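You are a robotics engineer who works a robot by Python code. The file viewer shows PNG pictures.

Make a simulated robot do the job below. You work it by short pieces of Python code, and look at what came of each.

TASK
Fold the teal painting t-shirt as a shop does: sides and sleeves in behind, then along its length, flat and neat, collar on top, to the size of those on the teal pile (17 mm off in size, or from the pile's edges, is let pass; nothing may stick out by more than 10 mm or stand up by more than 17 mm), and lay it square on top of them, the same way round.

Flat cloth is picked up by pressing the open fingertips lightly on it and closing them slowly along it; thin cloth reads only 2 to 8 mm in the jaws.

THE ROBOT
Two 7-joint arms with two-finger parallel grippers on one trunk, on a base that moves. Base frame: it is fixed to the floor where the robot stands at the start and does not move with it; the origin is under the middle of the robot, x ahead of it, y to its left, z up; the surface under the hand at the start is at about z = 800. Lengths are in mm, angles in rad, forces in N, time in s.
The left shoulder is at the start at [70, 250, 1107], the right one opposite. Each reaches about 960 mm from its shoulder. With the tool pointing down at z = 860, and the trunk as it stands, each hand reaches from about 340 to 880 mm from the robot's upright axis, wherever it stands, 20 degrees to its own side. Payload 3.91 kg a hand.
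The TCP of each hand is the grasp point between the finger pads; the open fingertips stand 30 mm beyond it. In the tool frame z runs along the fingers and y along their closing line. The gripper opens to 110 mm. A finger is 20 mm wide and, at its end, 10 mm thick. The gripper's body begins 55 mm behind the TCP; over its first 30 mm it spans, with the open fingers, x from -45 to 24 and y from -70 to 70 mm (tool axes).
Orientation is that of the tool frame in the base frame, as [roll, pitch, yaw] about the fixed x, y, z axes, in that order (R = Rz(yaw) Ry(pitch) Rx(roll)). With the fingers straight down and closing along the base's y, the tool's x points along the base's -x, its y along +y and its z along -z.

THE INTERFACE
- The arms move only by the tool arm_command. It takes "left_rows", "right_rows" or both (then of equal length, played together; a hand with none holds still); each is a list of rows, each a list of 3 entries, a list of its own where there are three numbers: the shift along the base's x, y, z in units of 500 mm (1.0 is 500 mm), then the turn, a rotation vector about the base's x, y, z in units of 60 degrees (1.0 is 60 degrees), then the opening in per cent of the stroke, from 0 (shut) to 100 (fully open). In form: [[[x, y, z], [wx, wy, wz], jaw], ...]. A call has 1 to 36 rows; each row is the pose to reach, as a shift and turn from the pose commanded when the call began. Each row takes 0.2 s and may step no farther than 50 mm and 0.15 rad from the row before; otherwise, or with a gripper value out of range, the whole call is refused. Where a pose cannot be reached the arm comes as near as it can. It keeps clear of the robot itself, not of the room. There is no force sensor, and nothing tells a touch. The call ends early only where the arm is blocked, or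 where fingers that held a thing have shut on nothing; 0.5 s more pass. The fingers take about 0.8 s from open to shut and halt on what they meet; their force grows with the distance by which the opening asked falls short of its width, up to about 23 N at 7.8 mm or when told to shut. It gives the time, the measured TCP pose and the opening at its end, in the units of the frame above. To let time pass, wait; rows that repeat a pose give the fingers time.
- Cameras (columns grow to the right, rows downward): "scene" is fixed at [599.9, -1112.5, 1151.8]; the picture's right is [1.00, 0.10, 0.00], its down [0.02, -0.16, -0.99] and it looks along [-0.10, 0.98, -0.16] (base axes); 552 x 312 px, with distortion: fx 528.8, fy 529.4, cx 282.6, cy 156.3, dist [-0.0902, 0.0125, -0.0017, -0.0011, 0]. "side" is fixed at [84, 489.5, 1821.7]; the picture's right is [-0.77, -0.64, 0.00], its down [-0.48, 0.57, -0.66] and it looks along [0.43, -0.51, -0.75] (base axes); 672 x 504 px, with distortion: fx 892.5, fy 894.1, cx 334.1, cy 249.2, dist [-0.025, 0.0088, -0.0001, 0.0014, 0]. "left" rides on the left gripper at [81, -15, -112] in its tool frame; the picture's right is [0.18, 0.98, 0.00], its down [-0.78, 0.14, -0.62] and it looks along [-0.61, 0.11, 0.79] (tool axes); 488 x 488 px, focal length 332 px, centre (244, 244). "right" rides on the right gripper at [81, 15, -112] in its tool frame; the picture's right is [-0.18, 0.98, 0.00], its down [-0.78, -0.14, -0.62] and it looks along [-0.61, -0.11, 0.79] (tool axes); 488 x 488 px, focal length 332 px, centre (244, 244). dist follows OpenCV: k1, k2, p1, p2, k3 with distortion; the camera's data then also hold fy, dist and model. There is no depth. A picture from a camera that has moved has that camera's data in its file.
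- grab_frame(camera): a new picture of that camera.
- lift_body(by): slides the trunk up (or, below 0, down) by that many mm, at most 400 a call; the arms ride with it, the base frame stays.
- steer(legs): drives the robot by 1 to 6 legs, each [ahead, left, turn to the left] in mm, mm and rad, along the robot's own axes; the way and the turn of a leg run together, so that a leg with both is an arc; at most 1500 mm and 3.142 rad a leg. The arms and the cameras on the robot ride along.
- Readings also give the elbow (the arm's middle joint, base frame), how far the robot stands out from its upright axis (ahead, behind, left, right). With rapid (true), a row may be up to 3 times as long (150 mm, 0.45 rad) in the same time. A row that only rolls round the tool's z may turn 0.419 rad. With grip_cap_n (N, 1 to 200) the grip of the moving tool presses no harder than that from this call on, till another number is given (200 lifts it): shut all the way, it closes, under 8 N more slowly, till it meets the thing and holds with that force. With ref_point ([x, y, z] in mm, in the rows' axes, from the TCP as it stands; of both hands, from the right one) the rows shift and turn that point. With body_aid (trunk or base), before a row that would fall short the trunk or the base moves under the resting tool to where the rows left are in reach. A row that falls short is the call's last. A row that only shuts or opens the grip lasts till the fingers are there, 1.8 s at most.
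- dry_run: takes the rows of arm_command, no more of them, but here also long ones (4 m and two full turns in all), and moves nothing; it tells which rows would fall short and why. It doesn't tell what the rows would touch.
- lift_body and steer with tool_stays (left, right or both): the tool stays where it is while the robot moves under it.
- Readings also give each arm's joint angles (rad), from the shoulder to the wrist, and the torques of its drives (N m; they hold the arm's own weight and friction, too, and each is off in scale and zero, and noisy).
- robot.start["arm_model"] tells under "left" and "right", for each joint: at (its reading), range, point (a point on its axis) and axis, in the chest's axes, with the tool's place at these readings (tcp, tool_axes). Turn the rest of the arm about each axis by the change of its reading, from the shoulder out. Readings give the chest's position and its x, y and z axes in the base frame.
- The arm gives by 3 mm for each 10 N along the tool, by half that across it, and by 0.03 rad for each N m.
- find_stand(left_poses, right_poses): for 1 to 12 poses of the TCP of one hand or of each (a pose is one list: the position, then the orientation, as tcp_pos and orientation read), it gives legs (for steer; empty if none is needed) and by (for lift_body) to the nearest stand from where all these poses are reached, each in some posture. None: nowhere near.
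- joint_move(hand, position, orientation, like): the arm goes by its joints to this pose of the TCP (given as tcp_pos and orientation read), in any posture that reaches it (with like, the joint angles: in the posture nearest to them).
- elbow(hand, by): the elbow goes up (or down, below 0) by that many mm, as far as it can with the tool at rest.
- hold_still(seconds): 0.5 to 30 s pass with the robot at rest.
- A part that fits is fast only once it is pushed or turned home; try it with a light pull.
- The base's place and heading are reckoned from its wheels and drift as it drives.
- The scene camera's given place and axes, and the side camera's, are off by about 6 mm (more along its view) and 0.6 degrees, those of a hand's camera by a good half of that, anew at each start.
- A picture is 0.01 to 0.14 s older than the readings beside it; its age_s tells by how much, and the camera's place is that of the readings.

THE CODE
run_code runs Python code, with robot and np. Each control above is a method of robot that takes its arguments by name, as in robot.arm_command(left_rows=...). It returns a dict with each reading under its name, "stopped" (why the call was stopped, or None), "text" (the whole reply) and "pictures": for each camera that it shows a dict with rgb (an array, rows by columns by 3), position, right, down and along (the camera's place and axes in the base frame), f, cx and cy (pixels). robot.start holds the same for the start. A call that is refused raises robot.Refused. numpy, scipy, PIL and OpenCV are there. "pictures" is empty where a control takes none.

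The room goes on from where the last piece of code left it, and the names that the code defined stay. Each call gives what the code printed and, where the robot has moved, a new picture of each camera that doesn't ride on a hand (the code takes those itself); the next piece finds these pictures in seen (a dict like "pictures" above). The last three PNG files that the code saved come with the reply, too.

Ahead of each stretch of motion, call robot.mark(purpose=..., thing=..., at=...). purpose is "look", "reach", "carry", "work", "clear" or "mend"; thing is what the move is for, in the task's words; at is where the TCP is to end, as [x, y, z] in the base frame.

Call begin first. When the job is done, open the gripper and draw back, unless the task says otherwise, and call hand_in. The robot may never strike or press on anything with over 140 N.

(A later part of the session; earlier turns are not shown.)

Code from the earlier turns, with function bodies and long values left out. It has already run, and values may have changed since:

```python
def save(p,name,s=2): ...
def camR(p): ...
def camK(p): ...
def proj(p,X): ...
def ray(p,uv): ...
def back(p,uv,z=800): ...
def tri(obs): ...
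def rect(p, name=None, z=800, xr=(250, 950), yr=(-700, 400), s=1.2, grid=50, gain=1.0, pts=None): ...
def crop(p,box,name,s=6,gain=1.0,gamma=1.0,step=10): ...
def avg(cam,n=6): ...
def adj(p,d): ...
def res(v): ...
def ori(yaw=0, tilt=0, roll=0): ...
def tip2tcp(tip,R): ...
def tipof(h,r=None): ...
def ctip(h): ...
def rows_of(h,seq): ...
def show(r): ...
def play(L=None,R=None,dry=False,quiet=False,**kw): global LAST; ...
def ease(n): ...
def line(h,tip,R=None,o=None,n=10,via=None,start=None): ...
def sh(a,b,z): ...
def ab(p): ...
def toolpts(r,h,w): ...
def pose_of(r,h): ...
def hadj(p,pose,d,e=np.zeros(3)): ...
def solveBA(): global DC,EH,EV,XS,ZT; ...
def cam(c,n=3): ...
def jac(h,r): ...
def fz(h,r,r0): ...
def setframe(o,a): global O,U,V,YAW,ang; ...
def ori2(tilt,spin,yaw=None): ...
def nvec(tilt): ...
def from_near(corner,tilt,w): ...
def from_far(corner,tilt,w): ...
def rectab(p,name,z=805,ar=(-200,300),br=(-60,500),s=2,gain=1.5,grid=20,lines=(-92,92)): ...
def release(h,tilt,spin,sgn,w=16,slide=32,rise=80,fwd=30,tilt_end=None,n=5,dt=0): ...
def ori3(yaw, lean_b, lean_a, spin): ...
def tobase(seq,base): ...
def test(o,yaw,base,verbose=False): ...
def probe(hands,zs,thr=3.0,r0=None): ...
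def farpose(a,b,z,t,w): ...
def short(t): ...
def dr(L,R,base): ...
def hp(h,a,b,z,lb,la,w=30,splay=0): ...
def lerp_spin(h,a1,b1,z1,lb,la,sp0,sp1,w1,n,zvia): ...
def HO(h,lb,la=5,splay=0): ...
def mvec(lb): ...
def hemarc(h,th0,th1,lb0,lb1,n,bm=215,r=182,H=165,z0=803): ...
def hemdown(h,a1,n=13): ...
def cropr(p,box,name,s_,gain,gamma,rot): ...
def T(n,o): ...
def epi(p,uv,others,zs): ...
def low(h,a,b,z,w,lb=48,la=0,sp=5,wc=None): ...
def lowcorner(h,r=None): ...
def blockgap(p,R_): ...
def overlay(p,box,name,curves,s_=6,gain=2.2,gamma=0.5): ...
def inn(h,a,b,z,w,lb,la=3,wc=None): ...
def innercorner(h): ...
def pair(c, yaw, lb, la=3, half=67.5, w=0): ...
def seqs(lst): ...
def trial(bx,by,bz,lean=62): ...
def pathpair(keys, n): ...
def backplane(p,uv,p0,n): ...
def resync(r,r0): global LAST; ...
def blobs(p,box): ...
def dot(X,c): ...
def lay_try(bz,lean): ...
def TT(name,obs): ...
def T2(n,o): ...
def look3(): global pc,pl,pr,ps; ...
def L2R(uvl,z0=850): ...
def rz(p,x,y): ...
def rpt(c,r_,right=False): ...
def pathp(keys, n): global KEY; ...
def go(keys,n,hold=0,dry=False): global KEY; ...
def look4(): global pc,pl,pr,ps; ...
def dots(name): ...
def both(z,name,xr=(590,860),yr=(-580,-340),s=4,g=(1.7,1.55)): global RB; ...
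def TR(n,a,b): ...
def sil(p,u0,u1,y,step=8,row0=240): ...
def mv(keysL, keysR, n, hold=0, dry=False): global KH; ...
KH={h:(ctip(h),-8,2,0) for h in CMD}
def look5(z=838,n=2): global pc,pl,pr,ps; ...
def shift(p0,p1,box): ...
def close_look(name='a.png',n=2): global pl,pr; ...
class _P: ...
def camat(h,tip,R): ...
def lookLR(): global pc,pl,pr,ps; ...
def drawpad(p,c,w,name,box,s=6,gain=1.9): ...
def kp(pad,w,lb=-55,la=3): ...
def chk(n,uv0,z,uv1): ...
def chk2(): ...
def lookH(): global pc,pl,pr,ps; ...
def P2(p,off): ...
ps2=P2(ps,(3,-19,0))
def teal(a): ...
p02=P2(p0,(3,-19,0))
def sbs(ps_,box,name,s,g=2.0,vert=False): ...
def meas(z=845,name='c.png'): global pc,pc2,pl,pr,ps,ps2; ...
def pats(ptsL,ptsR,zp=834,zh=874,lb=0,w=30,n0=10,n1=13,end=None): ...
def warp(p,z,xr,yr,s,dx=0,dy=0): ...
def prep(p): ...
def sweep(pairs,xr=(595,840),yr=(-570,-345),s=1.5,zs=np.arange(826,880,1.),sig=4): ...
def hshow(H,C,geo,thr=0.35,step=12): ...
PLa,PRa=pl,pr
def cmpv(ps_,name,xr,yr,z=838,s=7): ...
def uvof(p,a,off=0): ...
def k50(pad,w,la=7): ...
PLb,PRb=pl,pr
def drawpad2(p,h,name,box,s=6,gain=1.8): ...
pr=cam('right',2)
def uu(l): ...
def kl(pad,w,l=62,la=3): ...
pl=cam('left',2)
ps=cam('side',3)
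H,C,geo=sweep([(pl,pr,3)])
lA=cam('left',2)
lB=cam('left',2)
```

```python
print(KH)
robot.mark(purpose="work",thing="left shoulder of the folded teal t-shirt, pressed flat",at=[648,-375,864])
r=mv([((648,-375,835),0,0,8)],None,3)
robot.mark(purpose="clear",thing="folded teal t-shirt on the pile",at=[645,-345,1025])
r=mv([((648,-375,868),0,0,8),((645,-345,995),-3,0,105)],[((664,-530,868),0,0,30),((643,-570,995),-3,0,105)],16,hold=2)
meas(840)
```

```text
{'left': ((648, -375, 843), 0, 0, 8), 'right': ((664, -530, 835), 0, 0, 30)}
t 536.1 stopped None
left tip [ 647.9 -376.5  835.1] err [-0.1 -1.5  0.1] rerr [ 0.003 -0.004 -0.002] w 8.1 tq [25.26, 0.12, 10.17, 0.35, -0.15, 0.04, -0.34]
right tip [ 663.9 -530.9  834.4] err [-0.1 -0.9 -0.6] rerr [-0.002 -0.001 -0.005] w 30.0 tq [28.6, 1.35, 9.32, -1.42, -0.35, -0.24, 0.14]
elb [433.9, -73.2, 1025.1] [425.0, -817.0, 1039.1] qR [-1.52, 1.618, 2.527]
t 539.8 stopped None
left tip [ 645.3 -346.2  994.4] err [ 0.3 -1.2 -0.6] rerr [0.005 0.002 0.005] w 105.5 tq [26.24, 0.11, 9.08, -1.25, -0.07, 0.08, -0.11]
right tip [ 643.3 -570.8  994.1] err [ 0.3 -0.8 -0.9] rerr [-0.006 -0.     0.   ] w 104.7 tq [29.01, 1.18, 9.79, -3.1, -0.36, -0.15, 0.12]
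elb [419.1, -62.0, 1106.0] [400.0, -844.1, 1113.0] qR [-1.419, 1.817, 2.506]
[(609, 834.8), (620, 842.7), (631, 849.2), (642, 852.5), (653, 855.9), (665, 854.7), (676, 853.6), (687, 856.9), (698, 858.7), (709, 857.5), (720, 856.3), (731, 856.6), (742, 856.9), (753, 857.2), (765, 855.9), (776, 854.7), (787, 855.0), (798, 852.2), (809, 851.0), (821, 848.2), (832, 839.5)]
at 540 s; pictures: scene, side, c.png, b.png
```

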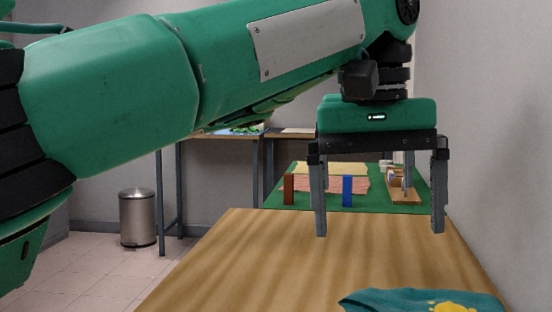

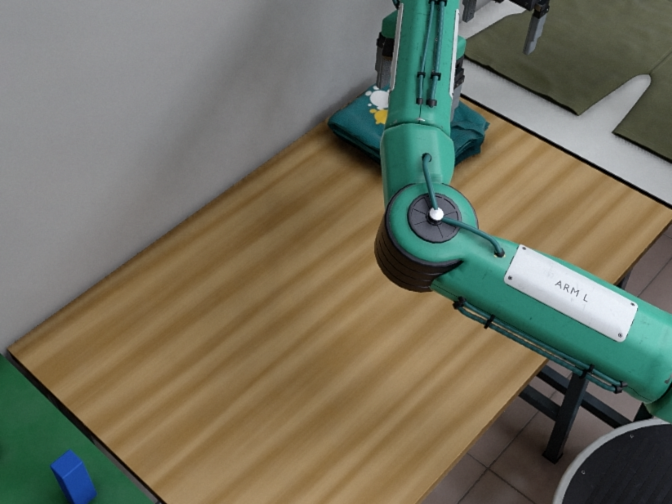

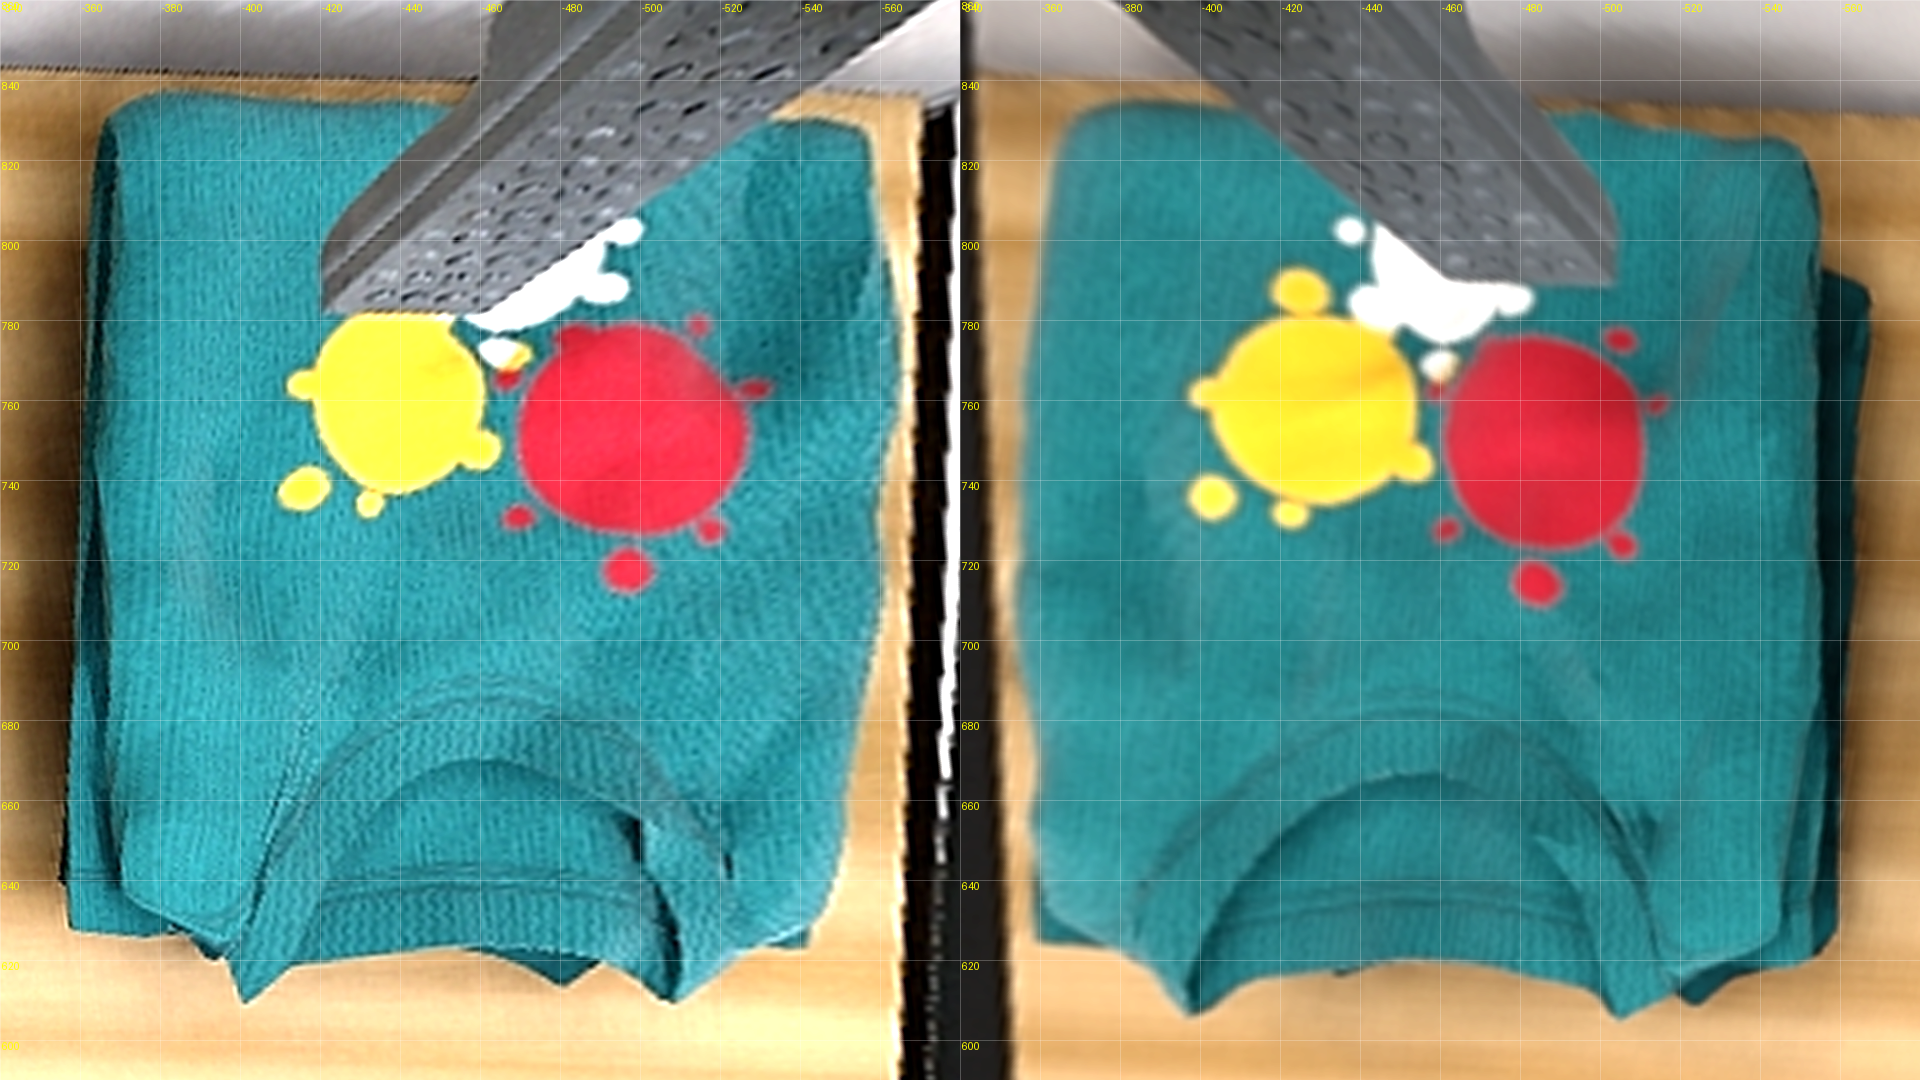

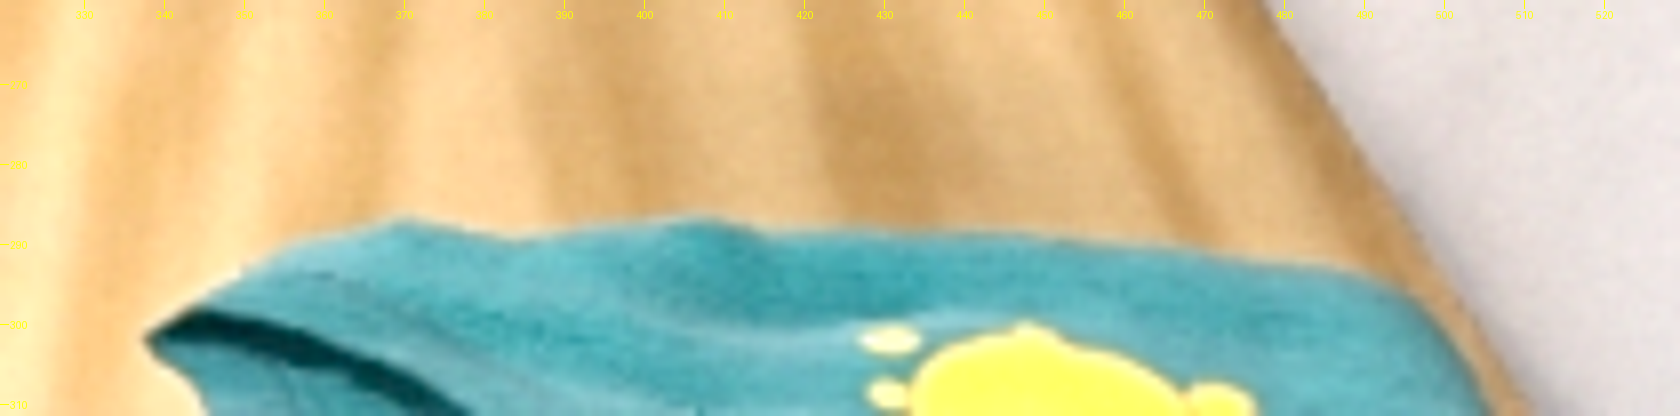

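```python
H,C,geo=sweep([(pl,pr,3)])
hshow(H,C,geo)
from PIL import Image
im=np.concatenate([np.asarray(pl['rgb']),np.asarray(pr['rgb'])],1)
im=np.clip(im,0,255).astype(np.uint8)
Image.fromarray(im).resize((1952,976),Image.LANCZOS).save('raw.png')
```

```text
-364 -376 -388 -400 -412 -424 -436 -448 -460 -472 -484 -496 -508 -520 -532 -544
 824    .    .    .    .    .    .    .    .    .    .    .    .    .    .    .    .
 812    .    .    .    .    .    .    .    .    .    .    .    .    .    .    .    .
 800    .    .    .    .    .    .    .    .    .    .    .    .   36    .    .    .
 788    .    .    .    .    .    .    .    .    .    .    .    .    .    .    .    .
 776    .    .    .    .    .    .    .    .   61   47   49   50    .    .    .    .
 764    .    .    .    .   51   50   47   45   62    .   51   51   49    .    .    .
 752    .    .    .    .   51   51   47   45   45   46   46   44    .    .    .    .
 740    .    .    .    .   51   49   46   45   44   45   48   49   51    .    .    .
 728    .    .    .    .   49   49   46    .    .   64   48   49   50    .    .    .
 716    .    .    .    .    .    .   47    .   47   48   49   50    .    .    .    .
 704    .    .    .    .    .    .    .    .    .    .    .    .    .    .    .    .
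 692    .    .   43    .    .    .    .   48   47    .    .    .    .    .    .    .
 680    .    .    .   52    .   47   47   47   45   45   46    .    .    .    .    .
 668    .    .    .   52    .   47   47   43   45    .    .   47    .    .    .    .
 656    .    .    .    .    .   65   47   37    .    .    .    .    .    .    .    .
 644    .    .    .   53    .    .   37   38   53    .   52    .    .    .    .    .
 632    .    .   53    .    .   40   36   29    .   49   49   48    .    .    .    .
 620    .    .    .    .   51   40    .    .    .    .   31    .   47    .    .    .
 608    .    .    .    .    .    .    .    .    .    .    .    .    .    .    .    .
at 540 s; pictures: raw.png
```

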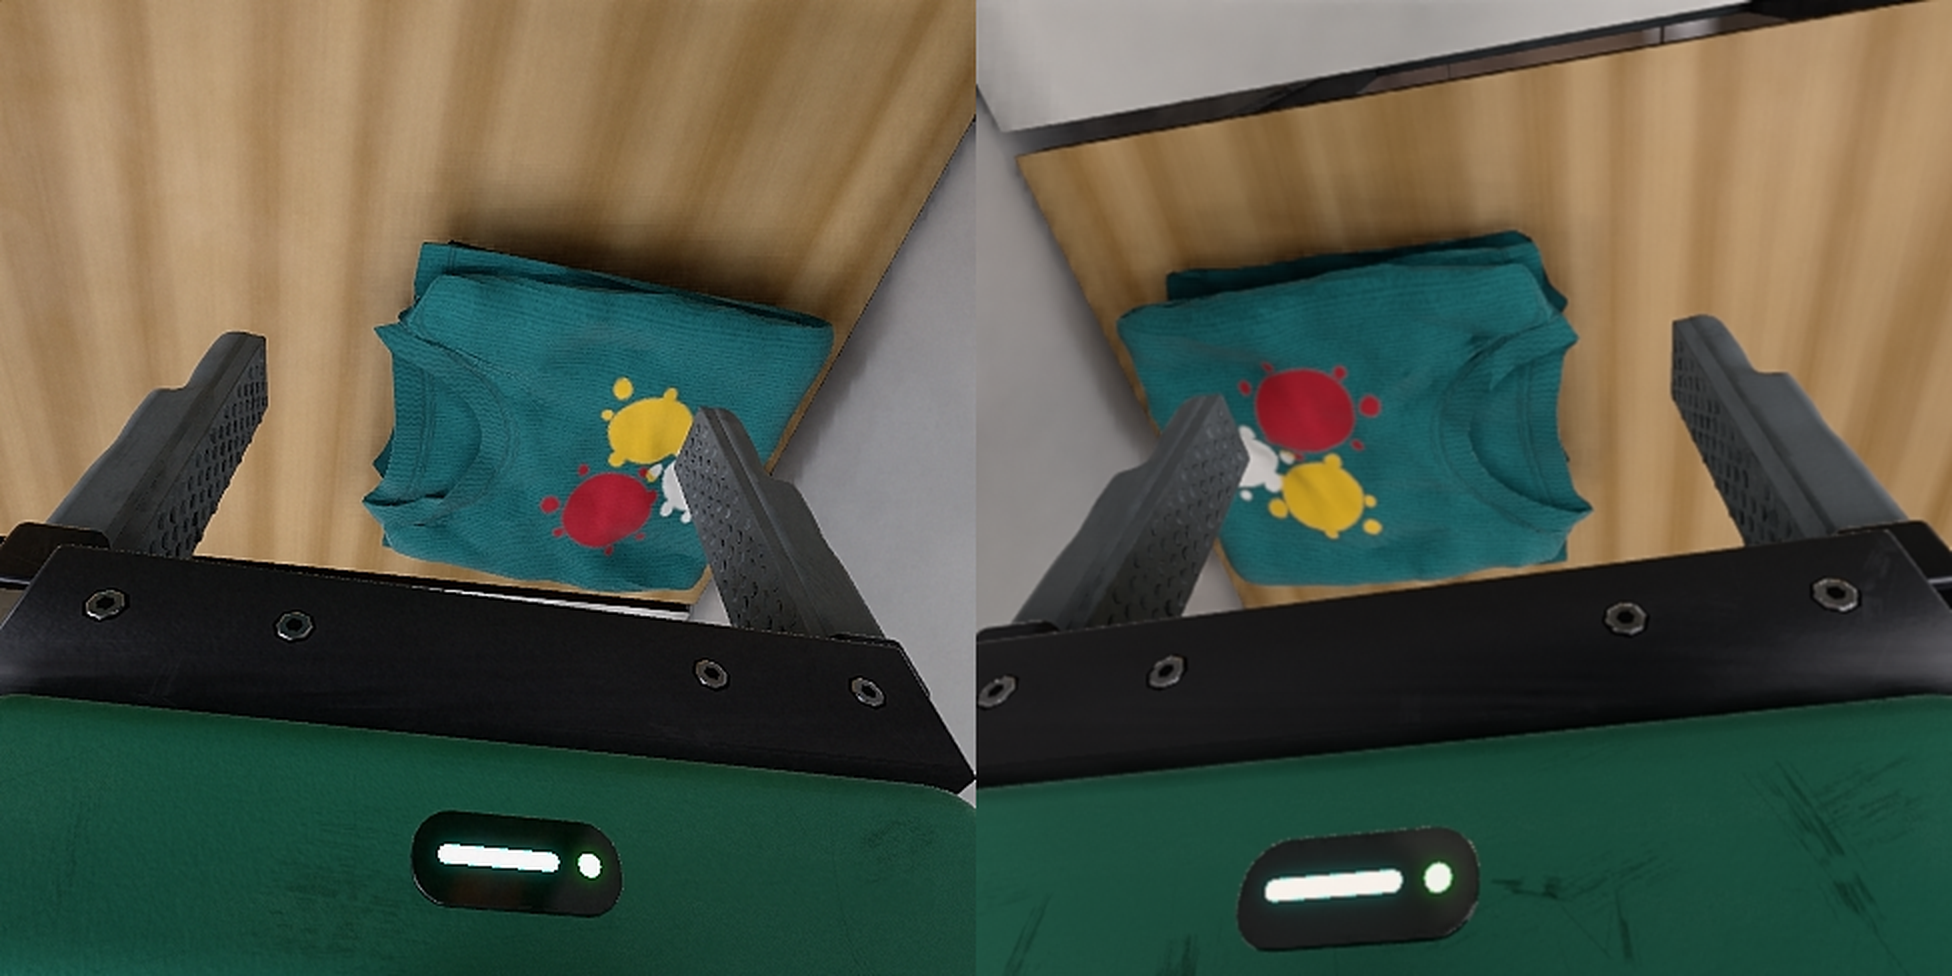

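```python
print(pl['position'],pr['position'])
crop(pr,(55,105,175,185),'a.png',12,2.2,0.7)
crop(ps,(315,75,415,175),'b.png',10,2.2,0.7)
crop(pl,(320,115,430,195),'c.png',12,2.2,0.7)
```

```text
[ 625.56977263 -260.85783294 1137.87199296] [ 617.22481964 -648.67472785 1132.60820248]
at 540 s; pictures: a.png, b.png, c.png
```

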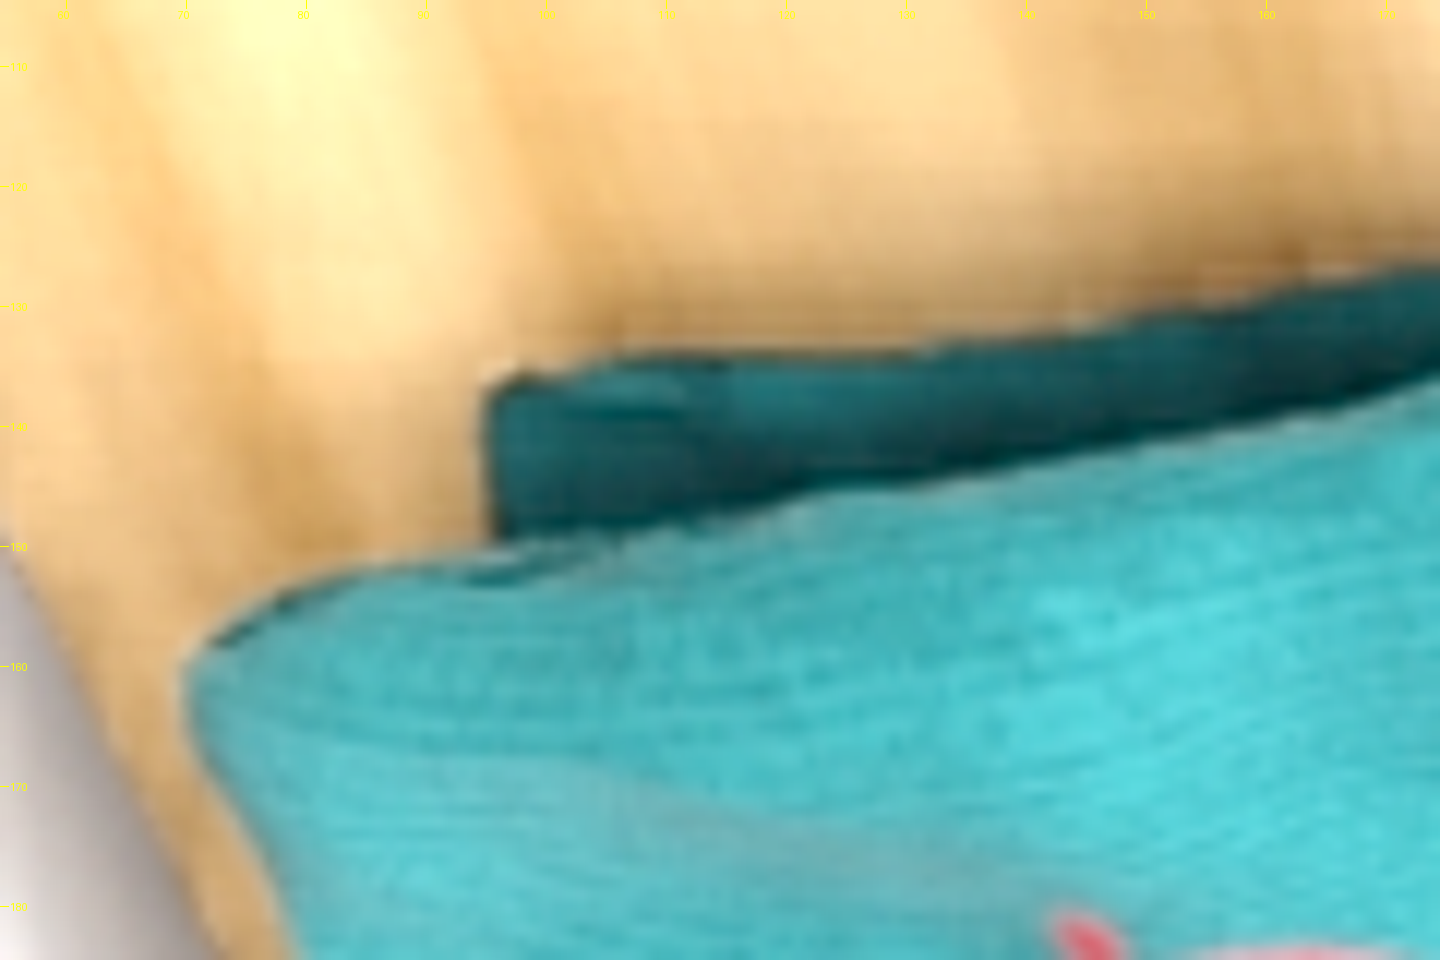

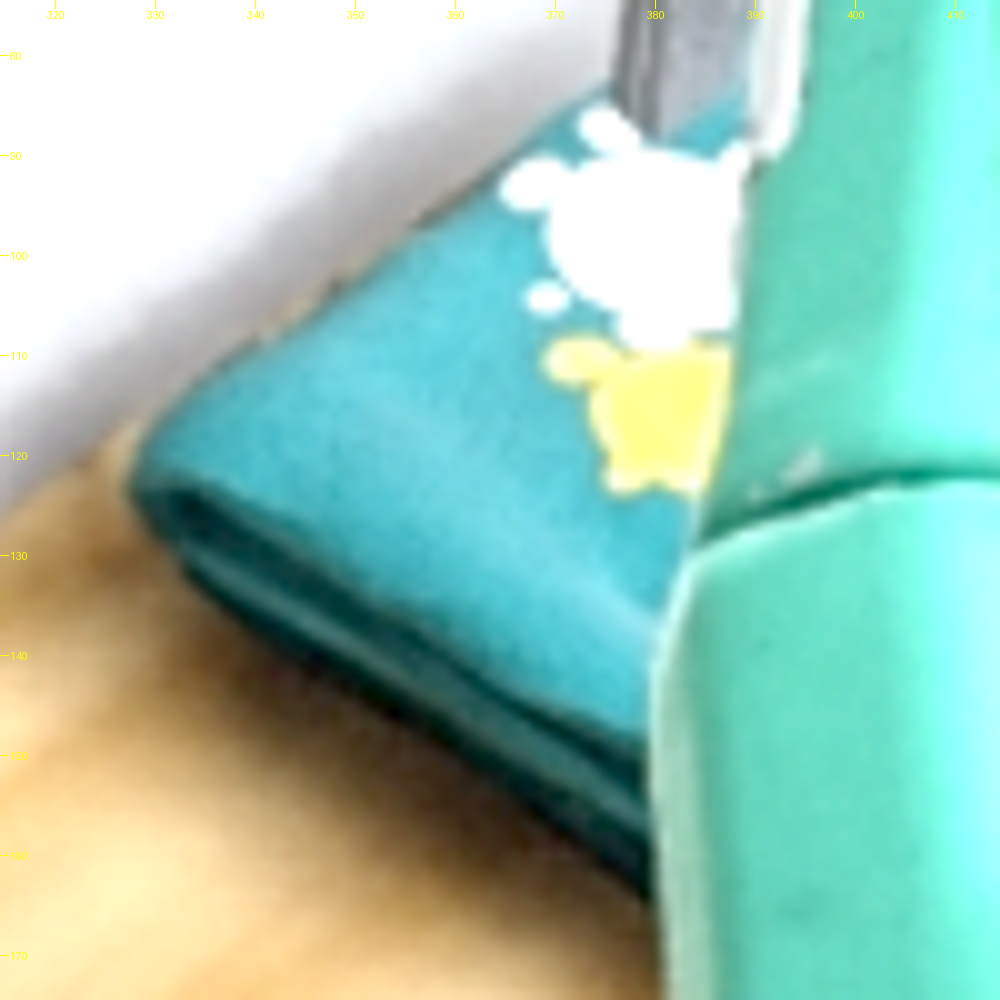

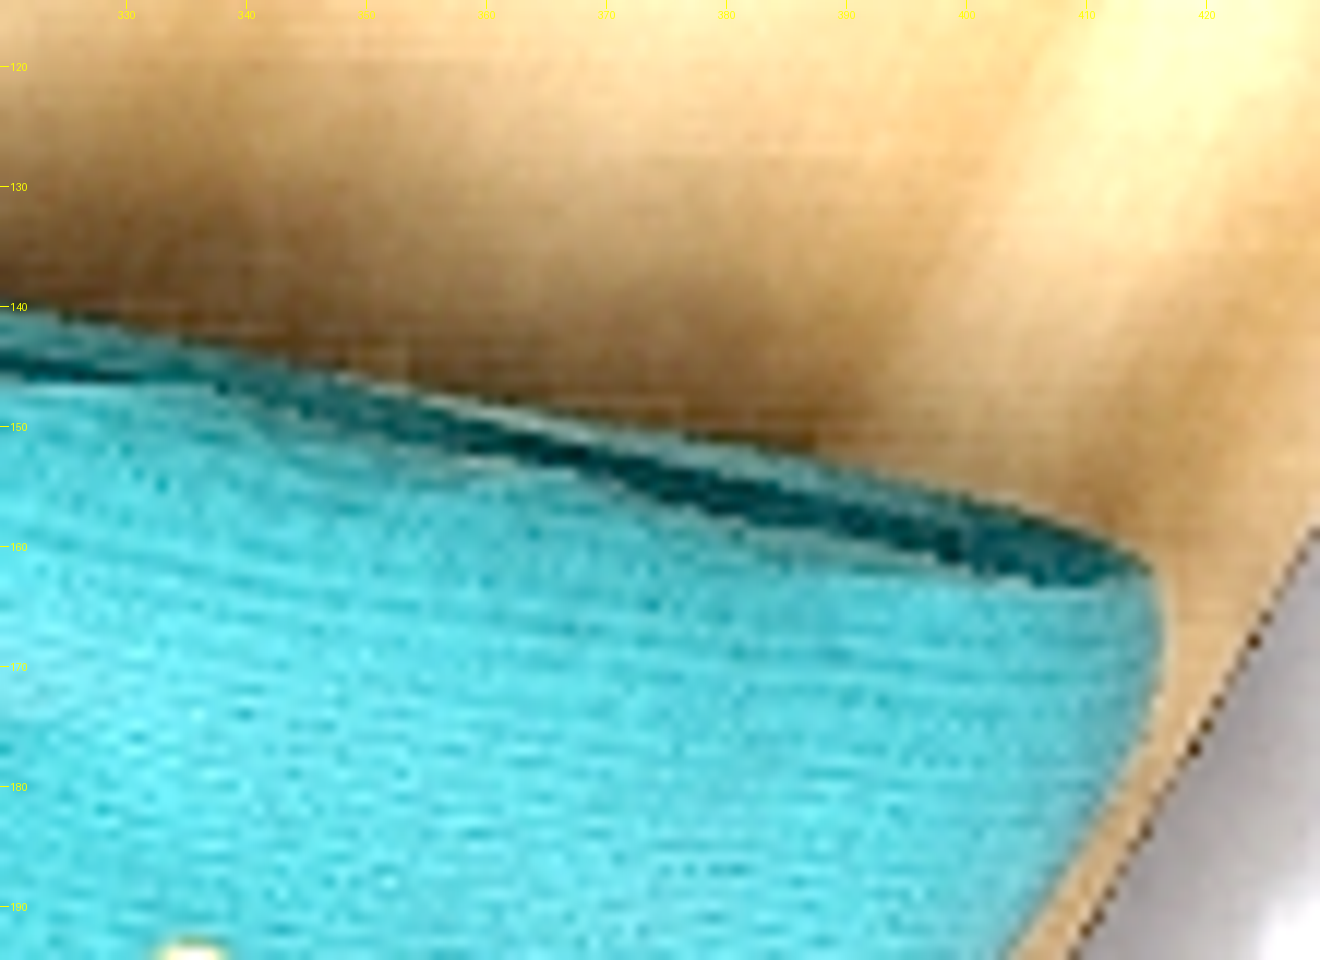

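```python
for uv in [(95,138),(95,143),(95.5,149),(70,162),(74,157),(80,153)]:
    print(uv,[(z,np.round(back(pr,uv,z)[:2],1).tolist()) for z in (802,810,820,830,840)])
names=[]
for k,v in list(globals().items()):
    if isinstance(v,dict) and 'rgb' in v and 'position' in v:
        names.append((k,np.asarray(v['rgb']).shape[:2],np.round(v['position']).tolist()))
for n in names: print(n)
import os
print(sorted(os.listdir('.'))[:100]); print(sorted(os.listdir('/tmp'))[:100])
```

```text
(95, 138) [(802, [810.5, -555.2]), (810, [805.8, -557.5]), (820, [800.0, -560.3]), (830, [794.1, -563.2]), (840, [788.3, -566.0])]
(95, 143) [(802, [813.0, -550.2]), (810, [808.3, -552.6]), (820, [802.3, -555.6]), (830, [796.4, -558.6]), (840, [790.5, -561.6])]
(95.5, 149) [(802, [815.5, -544.0]), (810, [810.7, -546.6]), (820, [804.7, -549.7]), (830, [798.7, -552.9]), (840, [792.7, -556.1])]
(70, 162) [(802, [850.8, -535.0]), (810, [845.1, -537.7]), (820, [838.1, -541.2]), (830, [831.0, -544.6]), (840, [823.9, -548.0])]
(74, 157) [(802, [843.4, -539.6]), (810, [837.9, -542.2]), (820, [831.1, -545.5]), (830, [824.2, -548.8]), (840, [817.4, -552.1])]
(80, 153) [(802, [834.5, -542.7]), (810, [829.2, -545.3]), (820, [822.7, -548.5]), (830, [816.1, -551.7]), (840, [809.5, -554.9])]
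('S0', (504, 672), [82.0, 494.0, 1824.0])
('C0', (312, 552), [602.0, -1105.0, 1152.0])
('pl', (488, 488), [626.0, -261.0, 1138.0])
('pr', (488, 488), [617.0, -649.0, 1133.0])
('pl1', (488, 488), [288.0, 49.0, 989.0])
('L0', (488, 488), [523.0, 143.0, 1233.0])
('ps', (504, 672), [82.0, 494.0, 1824.0])
('pc', (312, 552), [602.0, -1105.0, 1152.0])
('p', (488, 488), [507.0, -313.0, 900.0])
('psa', (504, 672), [79.0, 513.0, 1824.0])
('PL1', (488, 488), [465.0, -291.0, 920.0])
('pp', (488, 488), [503.0, -299.0, 955.0])
('PR0', (488, 488), [510.0, -607.0, 927.0])
('p_prev', (488, 488), [518.0, -613.0, 912.0])
('prA', (488, 488), [506.0, -622.0, 909.0])
('ps2', (504, 672), [79.0, 513.0, 1824.0])
('pc2', (312, 552), [595.0, -1085.0, 1152.0])
('p0', (504, 672), [84.0, 490.0, 1822.0])
('p02', (504, 672), [81.0, 508.0, 1822.0])
('psB', (504, 672), [82.0, 494.0, 1824.0])
('sA', (504, 672), [82.0, 494.0, 1824.0])
('cA', (312, 552), [602.0, -1105.0, 1152.0])
('lA', (488, 488), [641.0, -302.0, 987.0])
('rA', (488, 488), [505.0, -596.0, 922.0])
('sB', (504, 672), [82.0, 494.0, 1824.0])
('cB', (312, 552), [602.0, -1105.0, 1152.0])
('PLa', (488, 488), [668.0, -300.0, 1076.0])
('PRa', (488, 488), [659.0, -606.0, 1070.0])
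('lB', (488, 488), [636.0, -291.0, 987.0])
('rB', (488, 488), [650.0, -616.0, 979.0])
('PLb', (488, 488), [695.0, -260.0, 1136.0])
('PRb', (488, 488), [686.0, -649.0, 1130.0])
('PLc', (488, 488), [626.0, -260.0, 1138.0])
('PRc', (488, 488), [617.0, -649.0, 1133.0])
['.link', '.mark', '.new', '.shown', 'a.png', 'b.png', 'c.png', 'd.png', 'left.png', 'now.json', 'pics', 'printed.txt', 'raw.png', 'right.png', 'side.png']
[]
at 540 s; pictures: none, as the robot has not moved
```

```python
cmpv([p02,ps2],'a.png',(590,870),(-590,-330),z=820,s=3)
cmpv([PRa,PRb,pr],'b.png',(740,870),(-590,-500),z=805,s=7)
cmpv([PLa,PLb,pl],'c.png',(740,870),(-410,-320),z=805,s=7)
print(len(os.listdir('pics')),sorted(os.listdir('pics'))[:10],sorted(os.listdir('pics'))[-10:])
```

```text
2962 ['000_left.json', '000_left.png', '000_right.json', '000_right.png', '000_scene.json', '000_scene.png', '000_side.json', '000_side.png', '001_scene.json', '001_scene.png'] ['994_scene.json', '994_scene.png', '994_side.json', '994_side.png', '997_scene.json', '997_scene.png', '998_scene.json', '998_scene.png', '999_left.json', '999_left.png']
at 540 s; pictures: a.png, b.png, c.png
```

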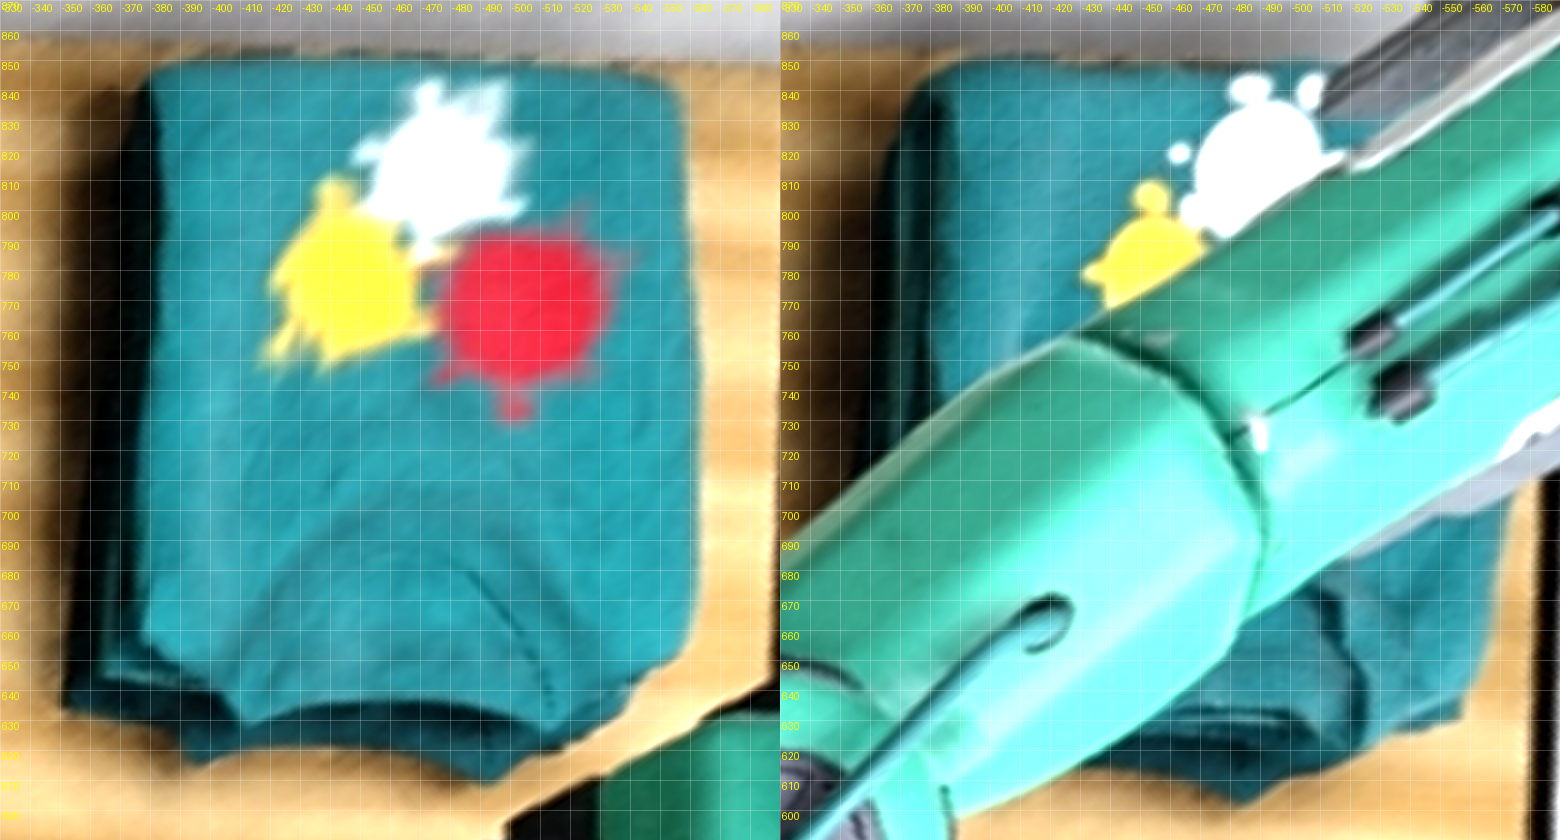

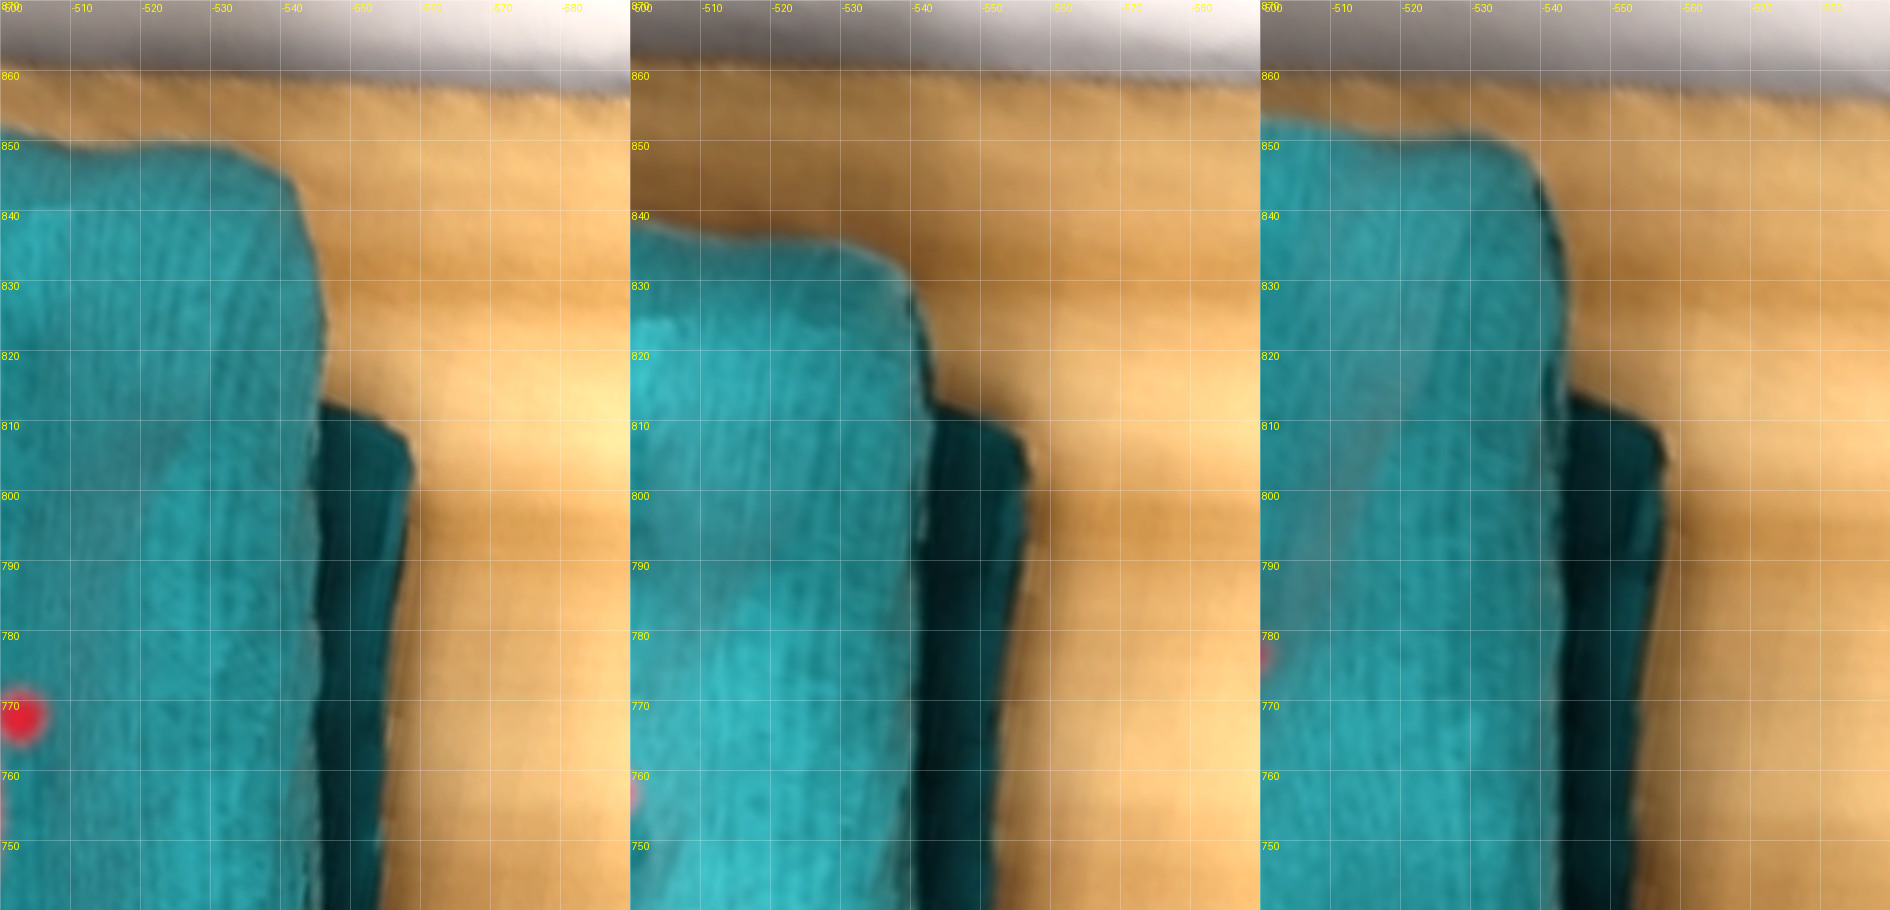

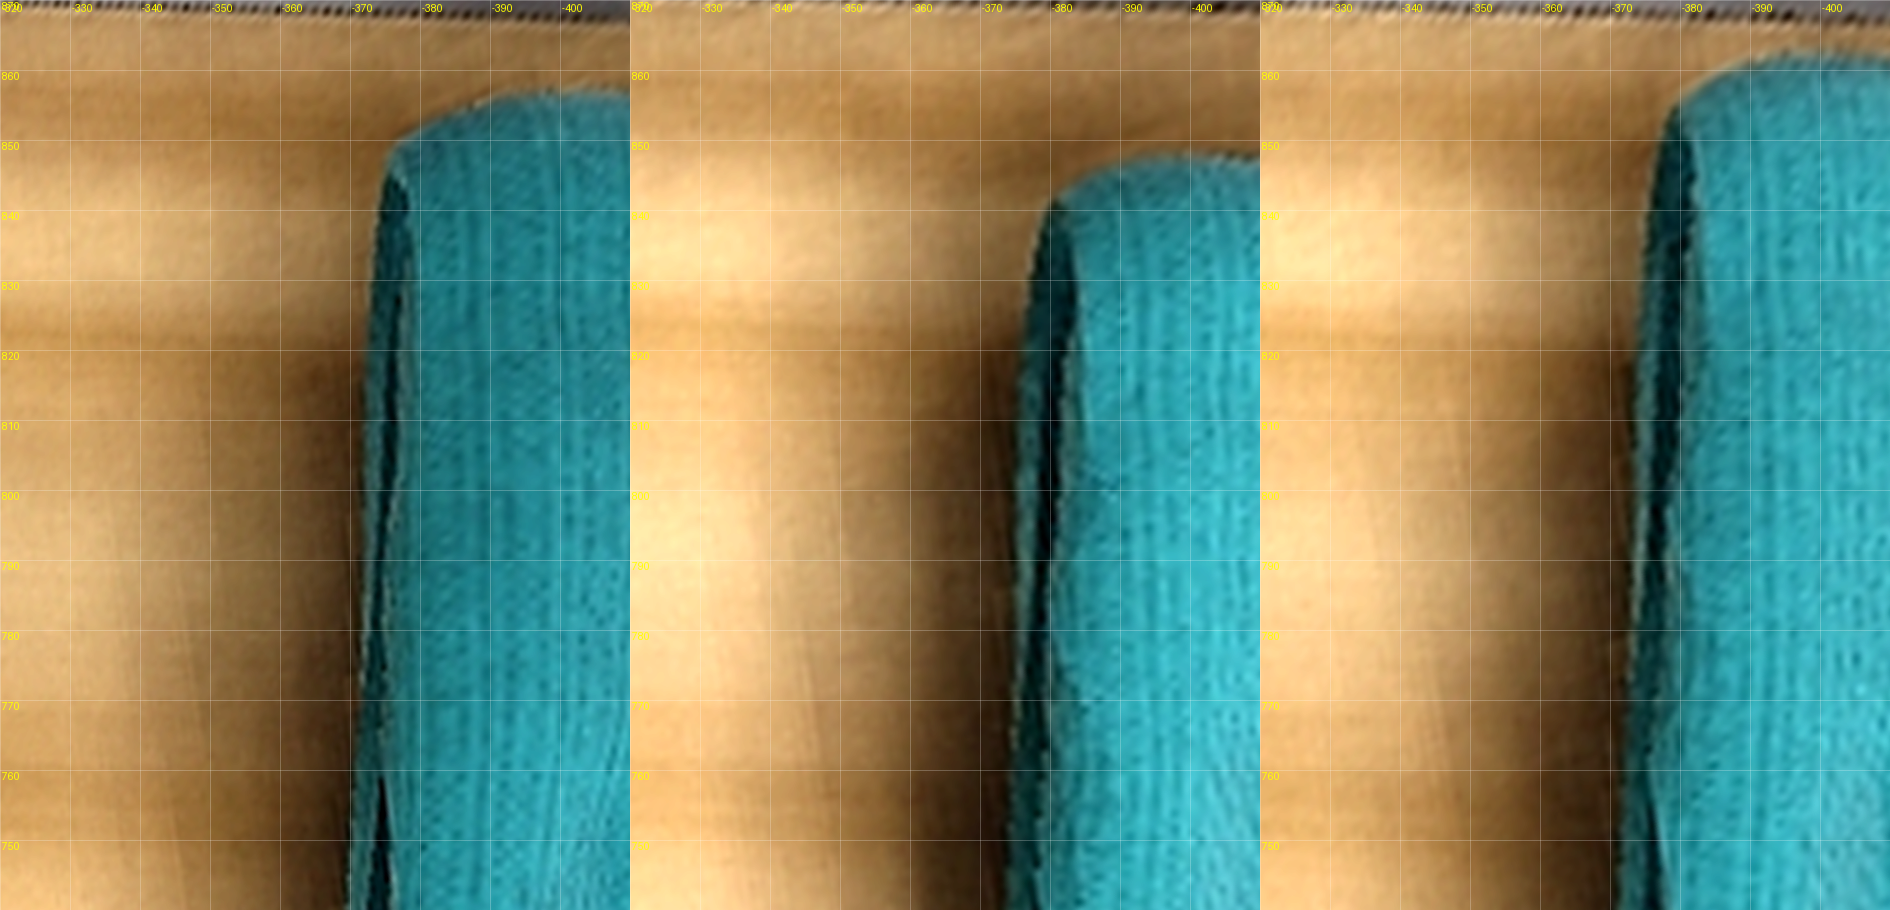

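```python
robot.mark(purpose="clear",thing="folded teal t-shirt on the pile",at=[520,-290,1040])
r=mv([((520,-290,1010),0,0,105)],[((520,-590,1010),0,0,105)],10,hold=0)
pl=cam('left',3);pr=cam('right',3);ps=cam('side',2);ps2=P2(ps,(3,-19,0))
both(840,'c.png');os.remove('/tmp/t.png')
crop(ps,(315,55,505,185),'b.png',8,1.8,0.8)
```

```text
t 542.2 stopped None
left tip [ 519.6 -291.3 1009.1] err [-0.4 -1.3 -0.9] rerr [-0.    -0.005  0.   ] w 105.5 tq [21.34, 0.0, 10.42, -3.11, 0.06, -0.09, -0.22]
right tip [ 519.5 -590.6 1009.2] err [-0.5 -0.6 -0.8] rerr [ 0.004 -0.005 -0.003] w 104.7 tq [23.17, -0.98, 9.65, -5.48, -0.27, -0.13, 0.12]
elb [365.0, 35.1, 1138.2] [337.9, -909.9, 1162.0] qR [-1.157, 1.73, 2.702]
at 542 s; pictures: scene, side, c.png, b.png
```

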